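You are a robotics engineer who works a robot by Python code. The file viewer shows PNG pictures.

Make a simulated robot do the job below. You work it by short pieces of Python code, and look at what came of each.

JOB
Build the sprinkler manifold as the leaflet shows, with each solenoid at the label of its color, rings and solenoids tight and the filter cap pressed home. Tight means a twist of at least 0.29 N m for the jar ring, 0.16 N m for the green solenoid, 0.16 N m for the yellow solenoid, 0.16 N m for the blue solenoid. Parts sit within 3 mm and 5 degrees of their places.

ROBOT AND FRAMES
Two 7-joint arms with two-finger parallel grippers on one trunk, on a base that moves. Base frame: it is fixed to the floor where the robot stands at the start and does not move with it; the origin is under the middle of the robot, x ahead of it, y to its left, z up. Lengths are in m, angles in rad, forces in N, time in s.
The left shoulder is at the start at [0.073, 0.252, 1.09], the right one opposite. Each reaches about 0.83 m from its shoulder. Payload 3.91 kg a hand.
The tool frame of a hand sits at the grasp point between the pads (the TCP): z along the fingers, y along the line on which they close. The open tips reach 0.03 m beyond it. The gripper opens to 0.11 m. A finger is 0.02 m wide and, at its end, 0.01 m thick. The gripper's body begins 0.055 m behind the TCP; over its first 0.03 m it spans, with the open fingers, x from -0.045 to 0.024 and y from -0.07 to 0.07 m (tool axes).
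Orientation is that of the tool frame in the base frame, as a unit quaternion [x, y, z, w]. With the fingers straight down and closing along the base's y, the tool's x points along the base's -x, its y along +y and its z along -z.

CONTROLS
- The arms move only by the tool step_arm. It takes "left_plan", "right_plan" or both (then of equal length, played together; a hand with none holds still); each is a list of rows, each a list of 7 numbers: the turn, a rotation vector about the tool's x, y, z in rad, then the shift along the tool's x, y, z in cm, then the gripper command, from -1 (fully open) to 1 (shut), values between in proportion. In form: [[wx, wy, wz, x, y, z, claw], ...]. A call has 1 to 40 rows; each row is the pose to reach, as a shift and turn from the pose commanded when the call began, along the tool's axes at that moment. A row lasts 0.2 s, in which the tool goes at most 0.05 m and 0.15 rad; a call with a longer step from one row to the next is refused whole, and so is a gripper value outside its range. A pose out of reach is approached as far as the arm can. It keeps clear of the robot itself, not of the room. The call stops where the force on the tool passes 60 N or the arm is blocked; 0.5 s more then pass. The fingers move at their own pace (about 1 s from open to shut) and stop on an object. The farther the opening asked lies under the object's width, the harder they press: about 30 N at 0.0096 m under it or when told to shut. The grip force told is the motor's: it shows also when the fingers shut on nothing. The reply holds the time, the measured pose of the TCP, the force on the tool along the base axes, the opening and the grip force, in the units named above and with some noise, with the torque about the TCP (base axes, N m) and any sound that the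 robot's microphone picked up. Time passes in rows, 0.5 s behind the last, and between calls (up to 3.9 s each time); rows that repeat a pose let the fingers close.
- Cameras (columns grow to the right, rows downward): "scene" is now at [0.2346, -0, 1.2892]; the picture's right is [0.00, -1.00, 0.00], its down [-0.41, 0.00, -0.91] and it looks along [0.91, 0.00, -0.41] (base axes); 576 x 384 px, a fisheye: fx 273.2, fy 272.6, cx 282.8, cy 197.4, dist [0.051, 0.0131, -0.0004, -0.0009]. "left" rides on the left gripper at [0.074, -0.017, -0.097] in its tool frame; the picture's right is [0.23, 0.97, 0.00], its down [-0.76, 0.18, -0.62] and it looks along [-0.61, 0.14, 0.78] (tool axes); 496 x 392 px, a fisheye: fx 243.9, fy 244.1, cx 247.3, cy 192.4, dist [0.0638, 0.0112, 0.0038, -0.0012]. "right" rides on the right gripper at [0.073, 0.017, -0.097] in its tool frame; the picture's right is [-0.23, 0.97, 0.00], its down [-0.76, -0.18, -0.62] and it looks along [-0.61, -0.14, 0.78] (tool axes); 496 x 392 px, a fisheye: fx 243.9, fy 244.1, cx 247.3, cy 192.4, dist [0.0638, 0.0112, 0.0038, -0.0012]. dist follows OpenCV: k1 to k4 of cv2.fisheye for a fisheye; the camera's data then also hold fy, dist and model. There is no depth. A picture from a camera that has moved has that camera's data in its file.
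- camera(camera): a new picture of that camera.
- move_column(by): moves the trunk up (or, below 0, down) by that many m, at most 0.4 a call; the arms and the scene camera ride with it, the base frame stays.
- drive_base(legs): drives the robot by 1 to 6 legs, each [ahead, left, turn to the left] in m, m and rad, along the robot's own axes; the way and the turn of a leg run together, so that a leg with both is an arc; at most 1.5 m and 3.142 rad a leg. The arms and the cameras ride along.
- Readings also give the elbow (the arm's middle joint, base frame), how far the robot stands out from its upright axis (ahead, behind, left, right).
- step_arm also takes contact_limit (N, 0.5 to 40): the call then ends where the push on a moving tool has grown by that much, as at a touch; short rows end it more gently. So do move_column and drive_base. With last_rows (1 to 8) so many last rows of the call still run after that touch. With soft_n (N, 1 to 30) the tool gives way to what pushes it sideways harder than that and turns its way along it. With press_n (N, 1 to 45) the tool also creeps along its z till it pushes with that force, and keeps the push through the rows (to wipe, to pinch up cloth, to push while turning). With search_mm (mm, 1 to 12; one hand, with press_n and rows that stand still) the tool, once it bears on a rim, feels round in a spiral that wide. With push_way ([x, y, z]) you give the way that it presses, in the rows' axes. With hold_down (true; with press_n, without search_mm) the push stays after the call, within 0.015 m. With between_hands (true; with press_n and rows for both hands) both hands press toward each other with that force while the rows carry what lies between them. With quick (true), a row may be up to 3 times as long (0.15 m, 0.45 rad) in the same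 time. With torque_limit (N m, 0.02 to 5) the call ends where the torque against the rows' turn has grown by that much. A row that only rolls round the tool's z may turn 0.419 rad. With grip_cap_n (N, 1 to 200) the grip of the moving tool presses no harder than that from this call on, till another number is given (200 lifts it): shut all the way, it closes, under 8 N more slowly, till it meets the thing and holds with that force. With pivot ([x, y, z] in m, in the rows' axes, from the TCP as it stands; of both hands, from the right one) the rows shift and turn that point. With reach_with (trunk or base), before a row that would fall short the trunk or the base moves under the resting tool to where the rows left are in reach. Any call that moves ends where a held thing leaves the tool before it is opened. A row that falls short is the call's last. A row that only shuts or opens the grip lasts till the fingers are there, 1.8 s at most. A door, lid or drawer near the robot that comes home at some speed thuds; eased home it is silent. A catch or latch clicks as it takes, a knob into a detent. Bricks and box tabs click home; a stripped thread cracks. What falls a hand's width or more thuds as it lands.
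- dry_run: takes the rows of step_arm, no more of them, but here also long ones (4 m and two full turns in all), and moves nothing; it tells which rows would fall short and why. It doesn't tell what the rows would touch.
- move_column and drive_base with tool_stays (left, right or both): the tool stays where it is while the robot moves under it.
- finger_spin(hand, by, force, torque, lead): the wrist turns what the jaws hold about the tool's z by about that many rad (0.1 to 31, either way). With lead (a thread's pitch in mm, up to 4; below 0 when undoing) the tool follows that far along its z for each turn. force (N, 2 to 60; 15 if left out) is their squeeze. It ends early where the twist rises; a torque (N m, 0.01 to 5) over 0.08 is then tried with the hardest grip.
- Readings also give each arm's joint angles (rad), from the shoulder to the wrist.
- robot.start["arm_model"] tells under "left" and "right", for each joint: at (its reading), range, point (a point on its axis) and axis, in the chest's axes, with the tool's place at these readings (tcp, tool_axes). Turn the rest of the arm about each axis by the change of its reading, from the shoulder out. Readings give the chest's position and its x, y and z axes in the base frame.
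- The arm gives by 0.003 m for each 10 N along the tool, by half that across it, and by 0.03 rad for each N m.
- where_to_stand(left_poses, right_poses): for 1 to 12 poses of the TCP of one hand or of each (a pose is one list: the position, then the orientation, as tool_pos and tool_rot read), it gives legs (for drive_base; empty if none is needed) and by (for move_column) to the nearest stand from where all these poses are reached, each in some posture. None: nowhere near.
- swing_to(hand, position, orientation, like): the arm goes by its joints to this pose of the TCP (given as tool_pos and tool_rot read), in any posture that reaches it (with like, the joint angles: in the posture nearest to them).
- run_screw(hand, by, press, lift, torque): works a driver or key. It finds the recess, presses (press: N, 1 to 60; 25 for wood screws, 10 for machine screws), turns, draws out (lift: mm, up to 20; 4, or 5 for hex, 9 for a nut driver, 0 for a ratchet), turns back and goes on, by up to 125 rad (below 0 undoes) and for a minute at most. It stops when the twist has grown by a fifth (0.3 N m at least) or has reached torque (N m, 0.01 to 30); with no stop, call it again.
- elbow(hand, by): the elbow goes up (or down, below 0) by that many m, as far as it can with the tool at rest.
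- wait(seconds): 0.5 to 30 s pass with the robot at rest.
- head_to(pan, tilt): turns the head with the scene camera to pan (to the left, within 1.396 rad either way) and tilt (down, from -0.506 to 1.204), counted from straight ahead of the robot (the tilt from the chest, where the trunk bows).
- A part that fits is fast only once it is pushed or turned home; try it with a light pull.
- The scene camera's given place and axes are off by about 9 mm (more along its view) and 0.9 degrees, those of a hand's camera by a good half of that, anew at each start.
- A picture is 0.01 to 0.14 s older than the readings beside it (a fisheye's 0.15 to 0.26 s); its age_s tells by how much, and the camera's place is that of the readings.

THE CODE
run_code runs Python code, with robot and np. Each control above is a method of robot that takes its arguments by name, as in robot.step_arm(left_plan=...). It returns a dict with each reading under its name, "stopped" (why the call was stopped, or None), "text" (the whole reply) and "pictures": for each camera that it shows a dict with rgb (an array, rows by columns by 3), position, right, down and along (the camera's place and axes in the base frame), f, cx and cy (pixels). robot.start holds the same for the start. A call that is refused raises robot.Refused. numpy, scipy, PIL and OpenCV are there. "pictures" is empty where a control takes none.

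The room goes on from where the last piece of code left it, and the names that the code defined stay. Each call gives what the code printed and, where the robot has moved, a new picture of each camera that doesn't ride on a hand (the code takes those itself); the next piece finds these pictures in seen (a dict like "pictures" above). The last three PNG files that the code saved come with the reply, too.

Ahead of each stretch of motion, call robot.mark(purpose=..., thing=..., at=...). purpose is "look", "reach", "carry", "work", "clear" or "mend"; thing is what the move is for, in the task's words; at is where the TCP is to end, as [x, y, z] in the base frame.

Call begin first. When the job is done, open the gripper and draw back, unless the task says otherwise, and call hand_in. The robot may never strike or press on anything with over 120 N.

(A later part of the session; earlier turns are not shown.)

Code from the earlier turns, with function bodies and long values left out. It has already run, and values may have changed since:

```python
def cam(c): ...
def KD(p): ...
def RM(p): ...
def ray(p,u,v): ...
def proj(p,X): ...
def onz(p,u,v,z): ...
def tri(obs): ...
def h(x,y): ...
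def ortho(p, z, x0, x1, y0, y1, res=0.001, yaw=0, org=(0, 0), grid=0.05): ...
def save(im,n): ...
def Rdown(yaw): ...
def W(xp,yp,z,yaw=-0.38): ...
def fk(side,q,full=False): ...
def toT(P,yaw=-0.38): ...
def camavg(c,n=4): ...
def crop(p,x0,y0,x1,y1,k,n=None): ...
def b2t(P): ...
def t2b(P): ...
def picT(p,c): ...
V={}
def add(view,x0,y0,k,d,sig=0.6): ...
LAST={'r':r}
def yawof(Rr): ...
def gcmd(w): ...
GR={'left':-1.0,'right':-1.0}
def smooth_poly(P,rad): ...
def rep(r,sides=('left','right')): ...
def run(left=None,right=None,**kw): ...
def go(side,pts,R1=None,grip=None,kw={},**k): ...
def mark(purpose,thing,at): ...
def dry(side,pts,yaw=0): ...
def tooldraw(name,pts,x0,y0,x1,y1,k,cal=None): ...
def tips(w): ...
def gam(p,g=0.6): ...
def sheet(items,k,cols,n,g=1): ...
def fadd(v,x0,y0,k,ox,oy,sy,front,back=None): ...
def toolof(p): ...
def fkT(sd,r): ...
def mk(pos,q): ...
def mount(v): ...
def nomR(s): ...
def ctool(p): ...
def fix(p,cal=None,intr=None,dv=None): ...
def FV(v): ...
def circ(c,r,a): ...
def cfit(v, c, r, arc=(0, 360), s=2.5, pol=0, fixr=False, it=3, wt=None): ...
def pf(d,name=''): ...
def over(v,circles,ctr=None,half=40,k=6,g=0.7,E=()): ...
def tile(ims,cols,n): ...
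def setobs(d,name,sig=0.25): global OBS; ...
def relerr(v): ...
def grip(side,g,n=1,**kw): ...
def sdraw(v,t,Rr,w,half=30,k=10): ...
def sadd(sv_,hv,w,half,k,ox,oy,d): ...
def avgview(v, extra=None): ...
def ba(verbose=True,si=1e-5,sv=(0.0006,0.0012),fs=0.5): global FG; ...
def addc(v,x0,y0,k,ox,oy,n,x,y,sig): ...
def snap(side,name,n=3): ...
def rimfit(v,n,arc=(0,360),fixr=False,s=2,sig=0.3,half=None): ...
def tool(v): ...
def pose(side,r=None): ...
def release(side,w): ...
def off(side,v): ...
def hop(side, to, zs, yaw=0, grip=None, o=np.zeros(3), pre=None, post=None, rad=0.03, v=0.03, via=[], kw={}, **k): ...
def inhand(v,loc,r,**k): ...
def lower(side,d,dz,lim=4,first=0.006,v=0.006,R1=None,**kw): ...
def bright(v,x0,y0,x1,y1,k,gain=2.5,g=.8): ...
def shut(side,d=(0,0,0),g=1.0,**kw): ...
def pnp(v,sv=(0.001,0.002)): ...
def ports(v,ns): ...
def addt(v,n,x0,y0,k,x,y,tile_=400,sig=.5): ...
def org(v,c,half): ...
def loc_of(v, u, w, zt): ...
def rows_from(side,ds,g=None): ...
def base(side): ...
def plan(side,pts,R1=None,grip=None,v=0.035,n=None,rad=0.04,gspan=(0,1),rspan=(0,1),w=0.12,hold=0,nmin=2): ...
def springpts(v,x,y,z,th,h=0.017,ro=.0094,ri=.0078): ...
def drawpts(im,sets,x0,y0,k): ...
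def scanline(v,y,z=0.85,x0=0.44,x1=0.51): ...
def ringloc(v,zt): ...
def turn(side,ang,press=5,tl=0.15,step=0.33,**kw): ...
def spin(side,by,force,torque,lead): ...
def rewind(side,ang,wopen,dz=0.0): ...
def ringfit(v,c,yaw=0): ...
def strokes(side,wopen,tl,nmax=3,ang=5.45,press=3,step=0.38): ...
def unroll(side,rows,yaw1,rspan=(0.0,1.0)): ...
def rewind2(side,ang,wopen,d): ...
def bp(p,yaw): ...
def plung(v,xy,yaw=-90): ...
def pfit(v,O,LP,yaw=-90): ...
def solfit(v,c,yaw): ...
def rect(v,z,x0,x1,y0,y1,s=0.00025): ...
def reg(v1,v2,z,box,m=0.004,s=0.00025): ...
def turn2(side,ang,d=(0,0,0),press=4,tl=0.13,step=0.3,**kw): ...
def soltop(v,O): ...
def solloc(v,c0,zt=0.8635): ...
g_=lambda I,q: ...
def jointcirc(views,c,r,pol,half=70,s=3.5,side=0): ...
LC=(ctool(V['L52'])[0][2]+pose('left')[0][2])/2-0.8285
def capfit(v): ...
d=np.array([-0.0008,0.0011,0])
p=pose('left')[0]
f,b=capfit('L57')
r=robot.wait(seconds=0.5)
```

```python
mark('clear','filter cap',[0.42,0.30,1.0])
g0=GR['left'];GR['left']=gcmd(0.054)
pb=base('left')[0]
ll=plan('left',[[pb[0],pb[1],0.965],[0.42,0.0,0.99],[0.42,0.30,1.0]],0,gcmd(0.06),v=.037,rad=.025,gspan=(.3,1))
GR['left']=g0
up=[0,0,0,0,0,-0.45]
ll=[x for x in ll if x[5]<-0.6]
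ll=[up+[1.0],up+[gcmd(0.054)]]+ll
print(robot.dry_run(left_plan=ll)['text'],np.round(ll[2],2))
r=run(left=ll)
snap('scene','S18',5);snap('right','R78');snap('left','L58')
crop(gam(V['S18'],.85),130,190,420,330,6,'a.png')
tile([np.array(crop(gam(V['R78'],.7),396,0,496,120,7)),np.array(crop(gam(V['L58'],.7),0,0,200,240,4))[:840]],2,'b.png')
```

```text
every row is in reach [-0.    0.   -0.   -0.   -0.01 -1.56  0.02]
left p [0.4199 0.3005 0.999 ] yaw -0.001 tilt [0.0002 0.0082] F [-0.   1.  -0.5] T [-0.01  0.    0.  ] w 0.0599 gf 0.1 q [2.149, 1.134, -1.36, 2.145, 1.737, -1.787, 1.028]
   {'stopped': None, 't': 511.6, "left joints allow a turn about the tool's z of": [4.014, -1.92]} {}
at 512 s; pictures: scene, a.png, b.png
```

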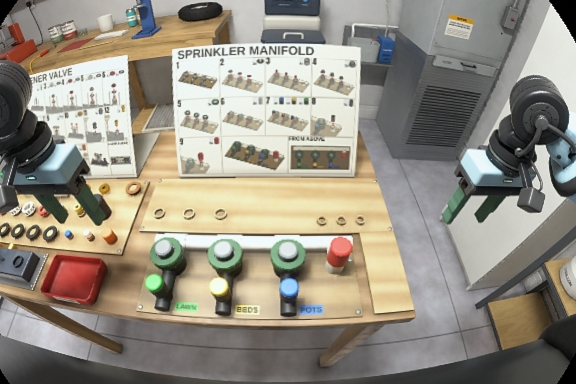

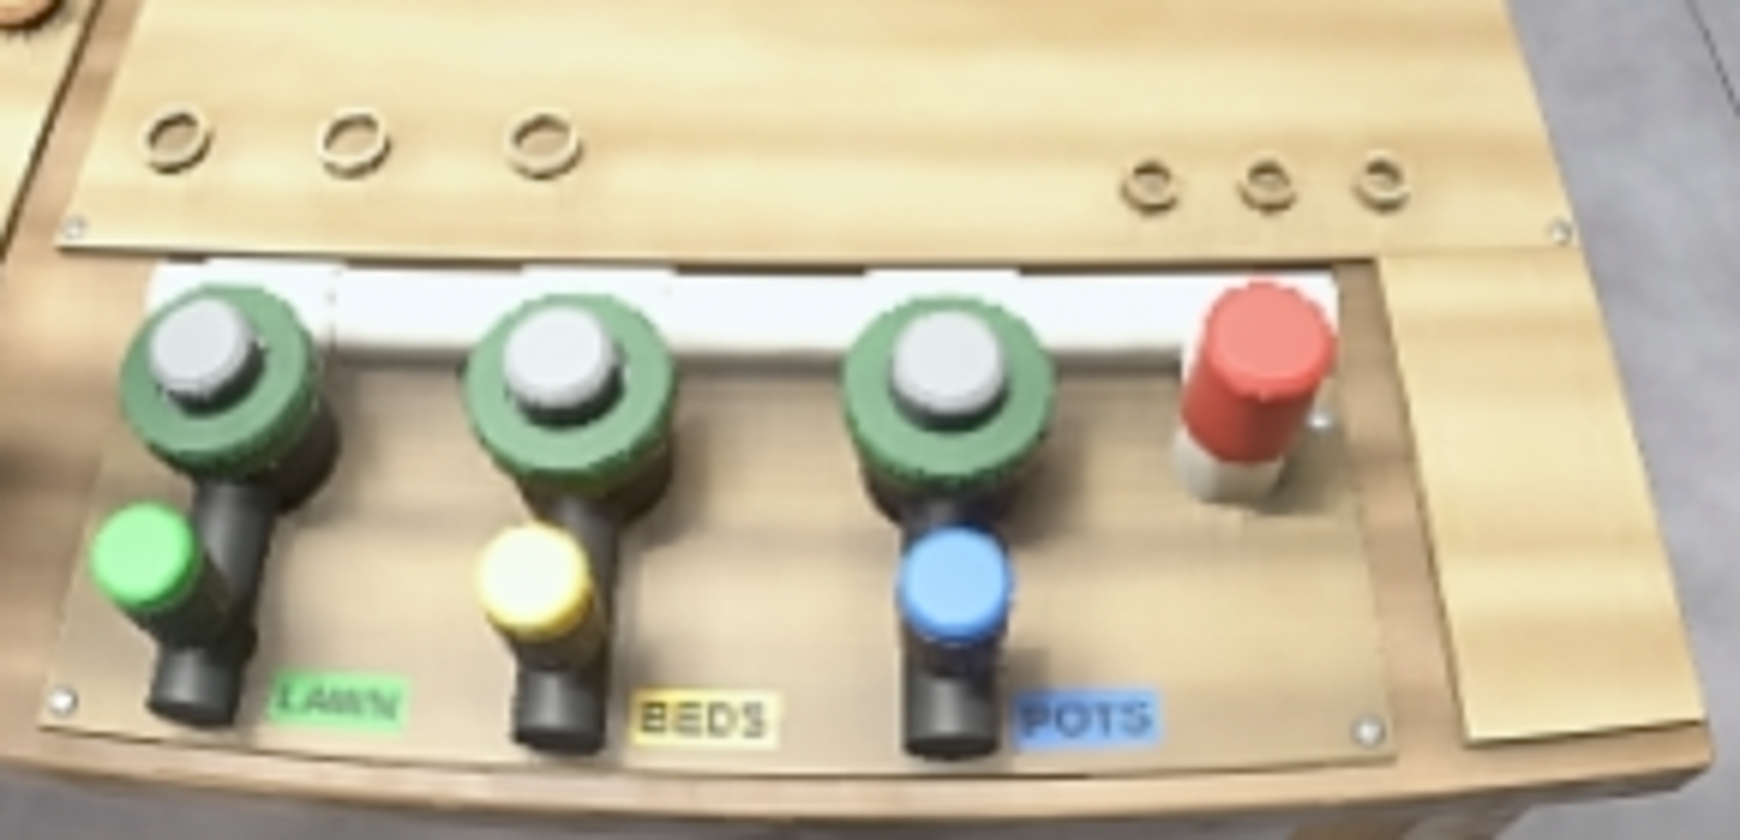

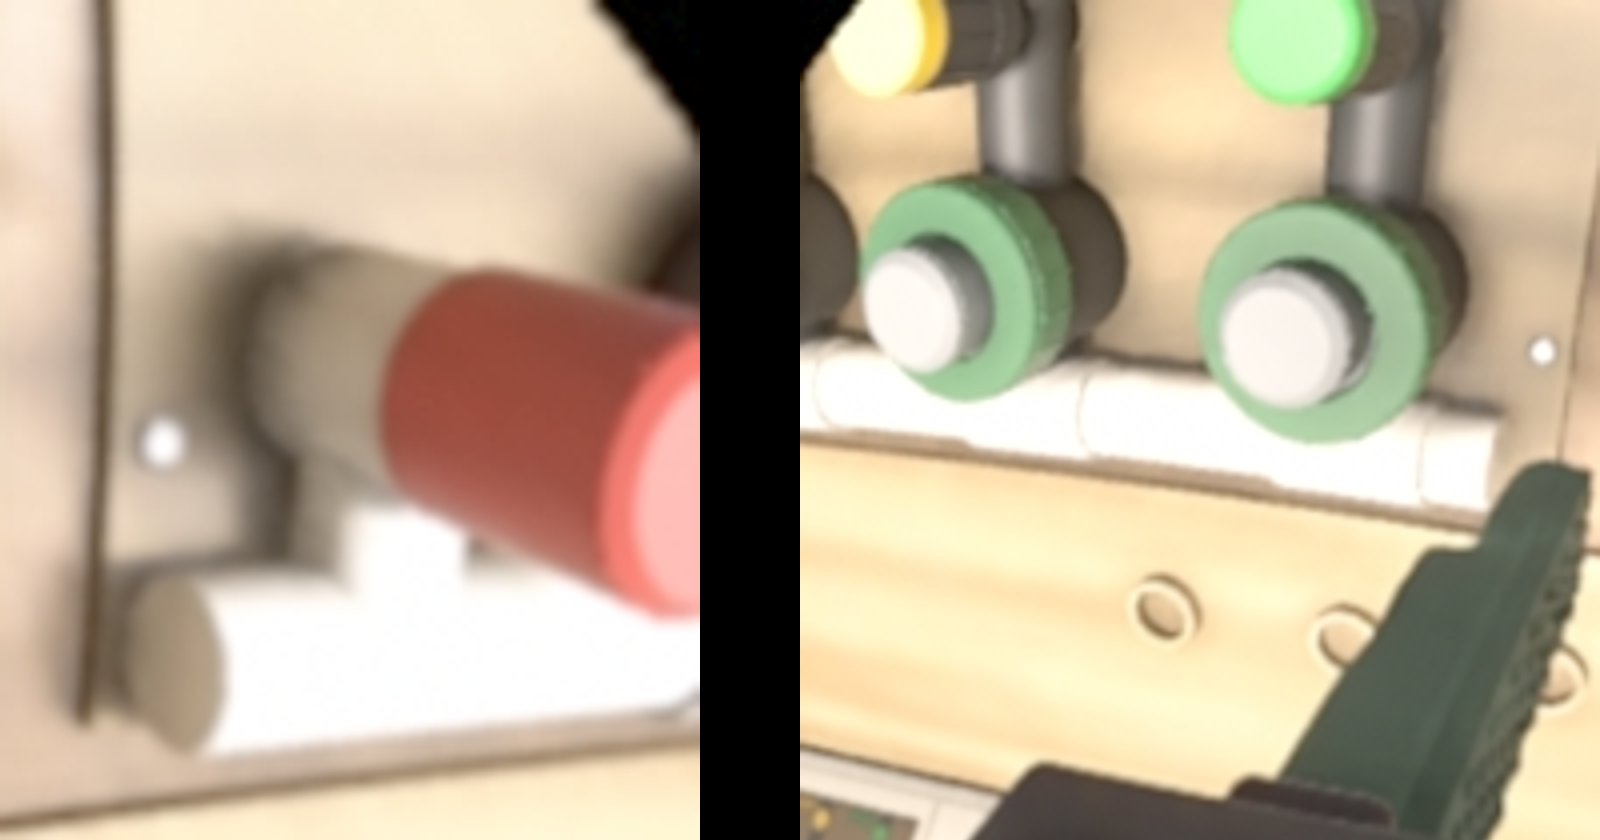

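```python
v='S18'
for n,xy,z,r_ in (('green',(0.3605,0.1857),0.889,0.014),('yellow',(0.3606,0.0806),0.889,0.014),('blue',(0.3607,-0.0244),0.889,0.014),('ring1',(0.4256,0.1855),0.875,0.0287),('ring2',(0.4256,0.0806),0.875,0.0287),('ring3',(0.4257,-0.0244),0.875,0.0287),('cap',(0.4259,-0.1097),0.896,0.0182)):
    d=cfit(v,[*xy,z],r_,pol=0,s=2.5,arc=(-90,90),fixr=True);print(n,np.round((d['c'][:2]-xy)*1e3,1),'rms %.2f'%d['rms'])
a=np.array(crop(gam(V['S18'],.9),170,110,365,180,8))
b=np.array(crop(gam(V['S18'],.9),0,165,160,310,5));c=np.array(crop(gam(V['S3'],.9),0,165,160,310,5));c2=np.array(crop(gam(V['S15'],.9),0,165,160,310,5))
save(a,'a.png');tile([c,b],2,'b.png')
```

```text
green [1.6 1.1] rms 0.14
yellow [1.6 0.5] rms 0.16
blue [ 1.4 -0.2] rms 0.17
ring1 [1.5 0.7] rms 0.20
ring2 [1.4 0.3] rms 0.22
ring3 [0.8 0.1] rms 0.28
cap [ 1.  -0.4] rms 0.22
at 512 s; pictures: a.png, b.png
```

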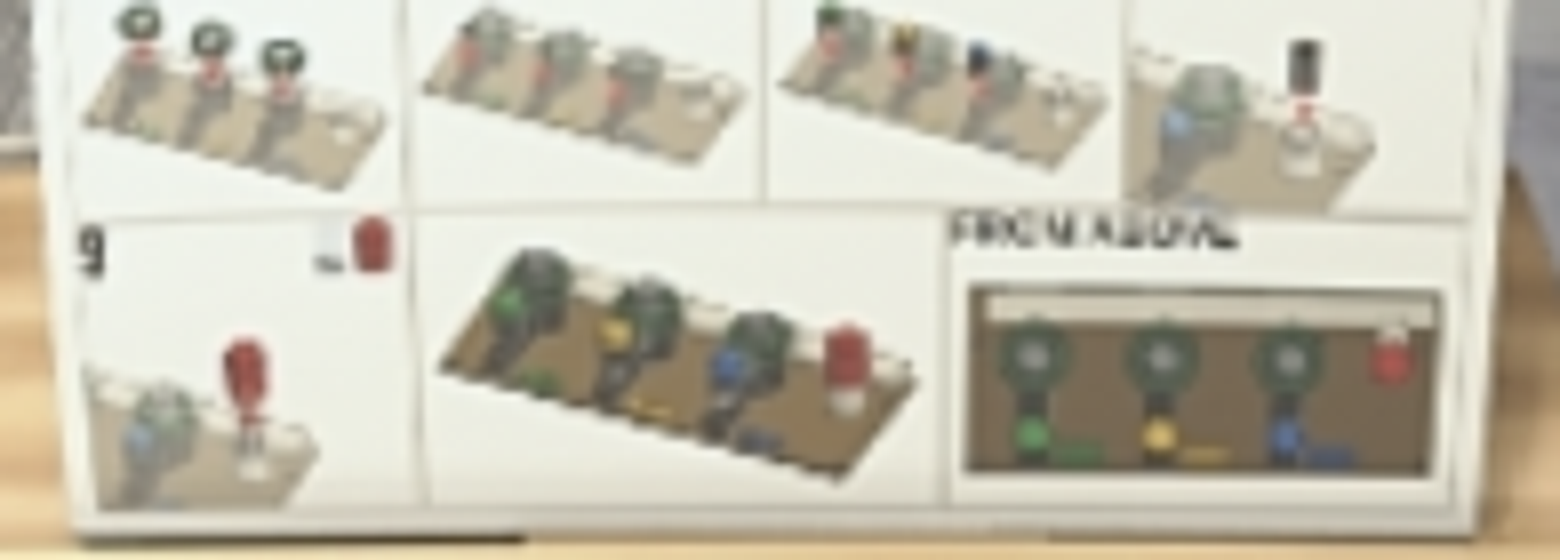

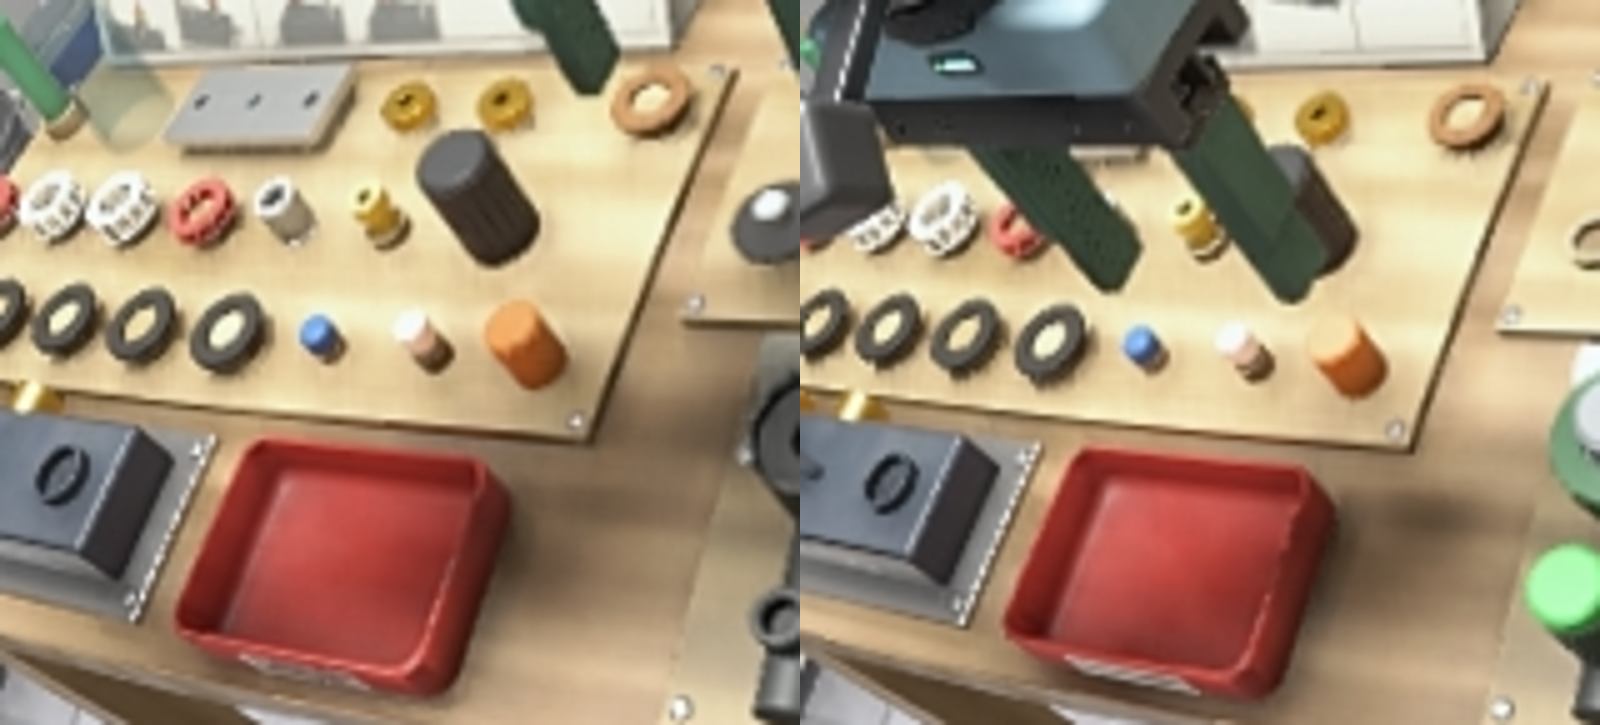

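Request:
hand_in()

```text
Handed in.
```

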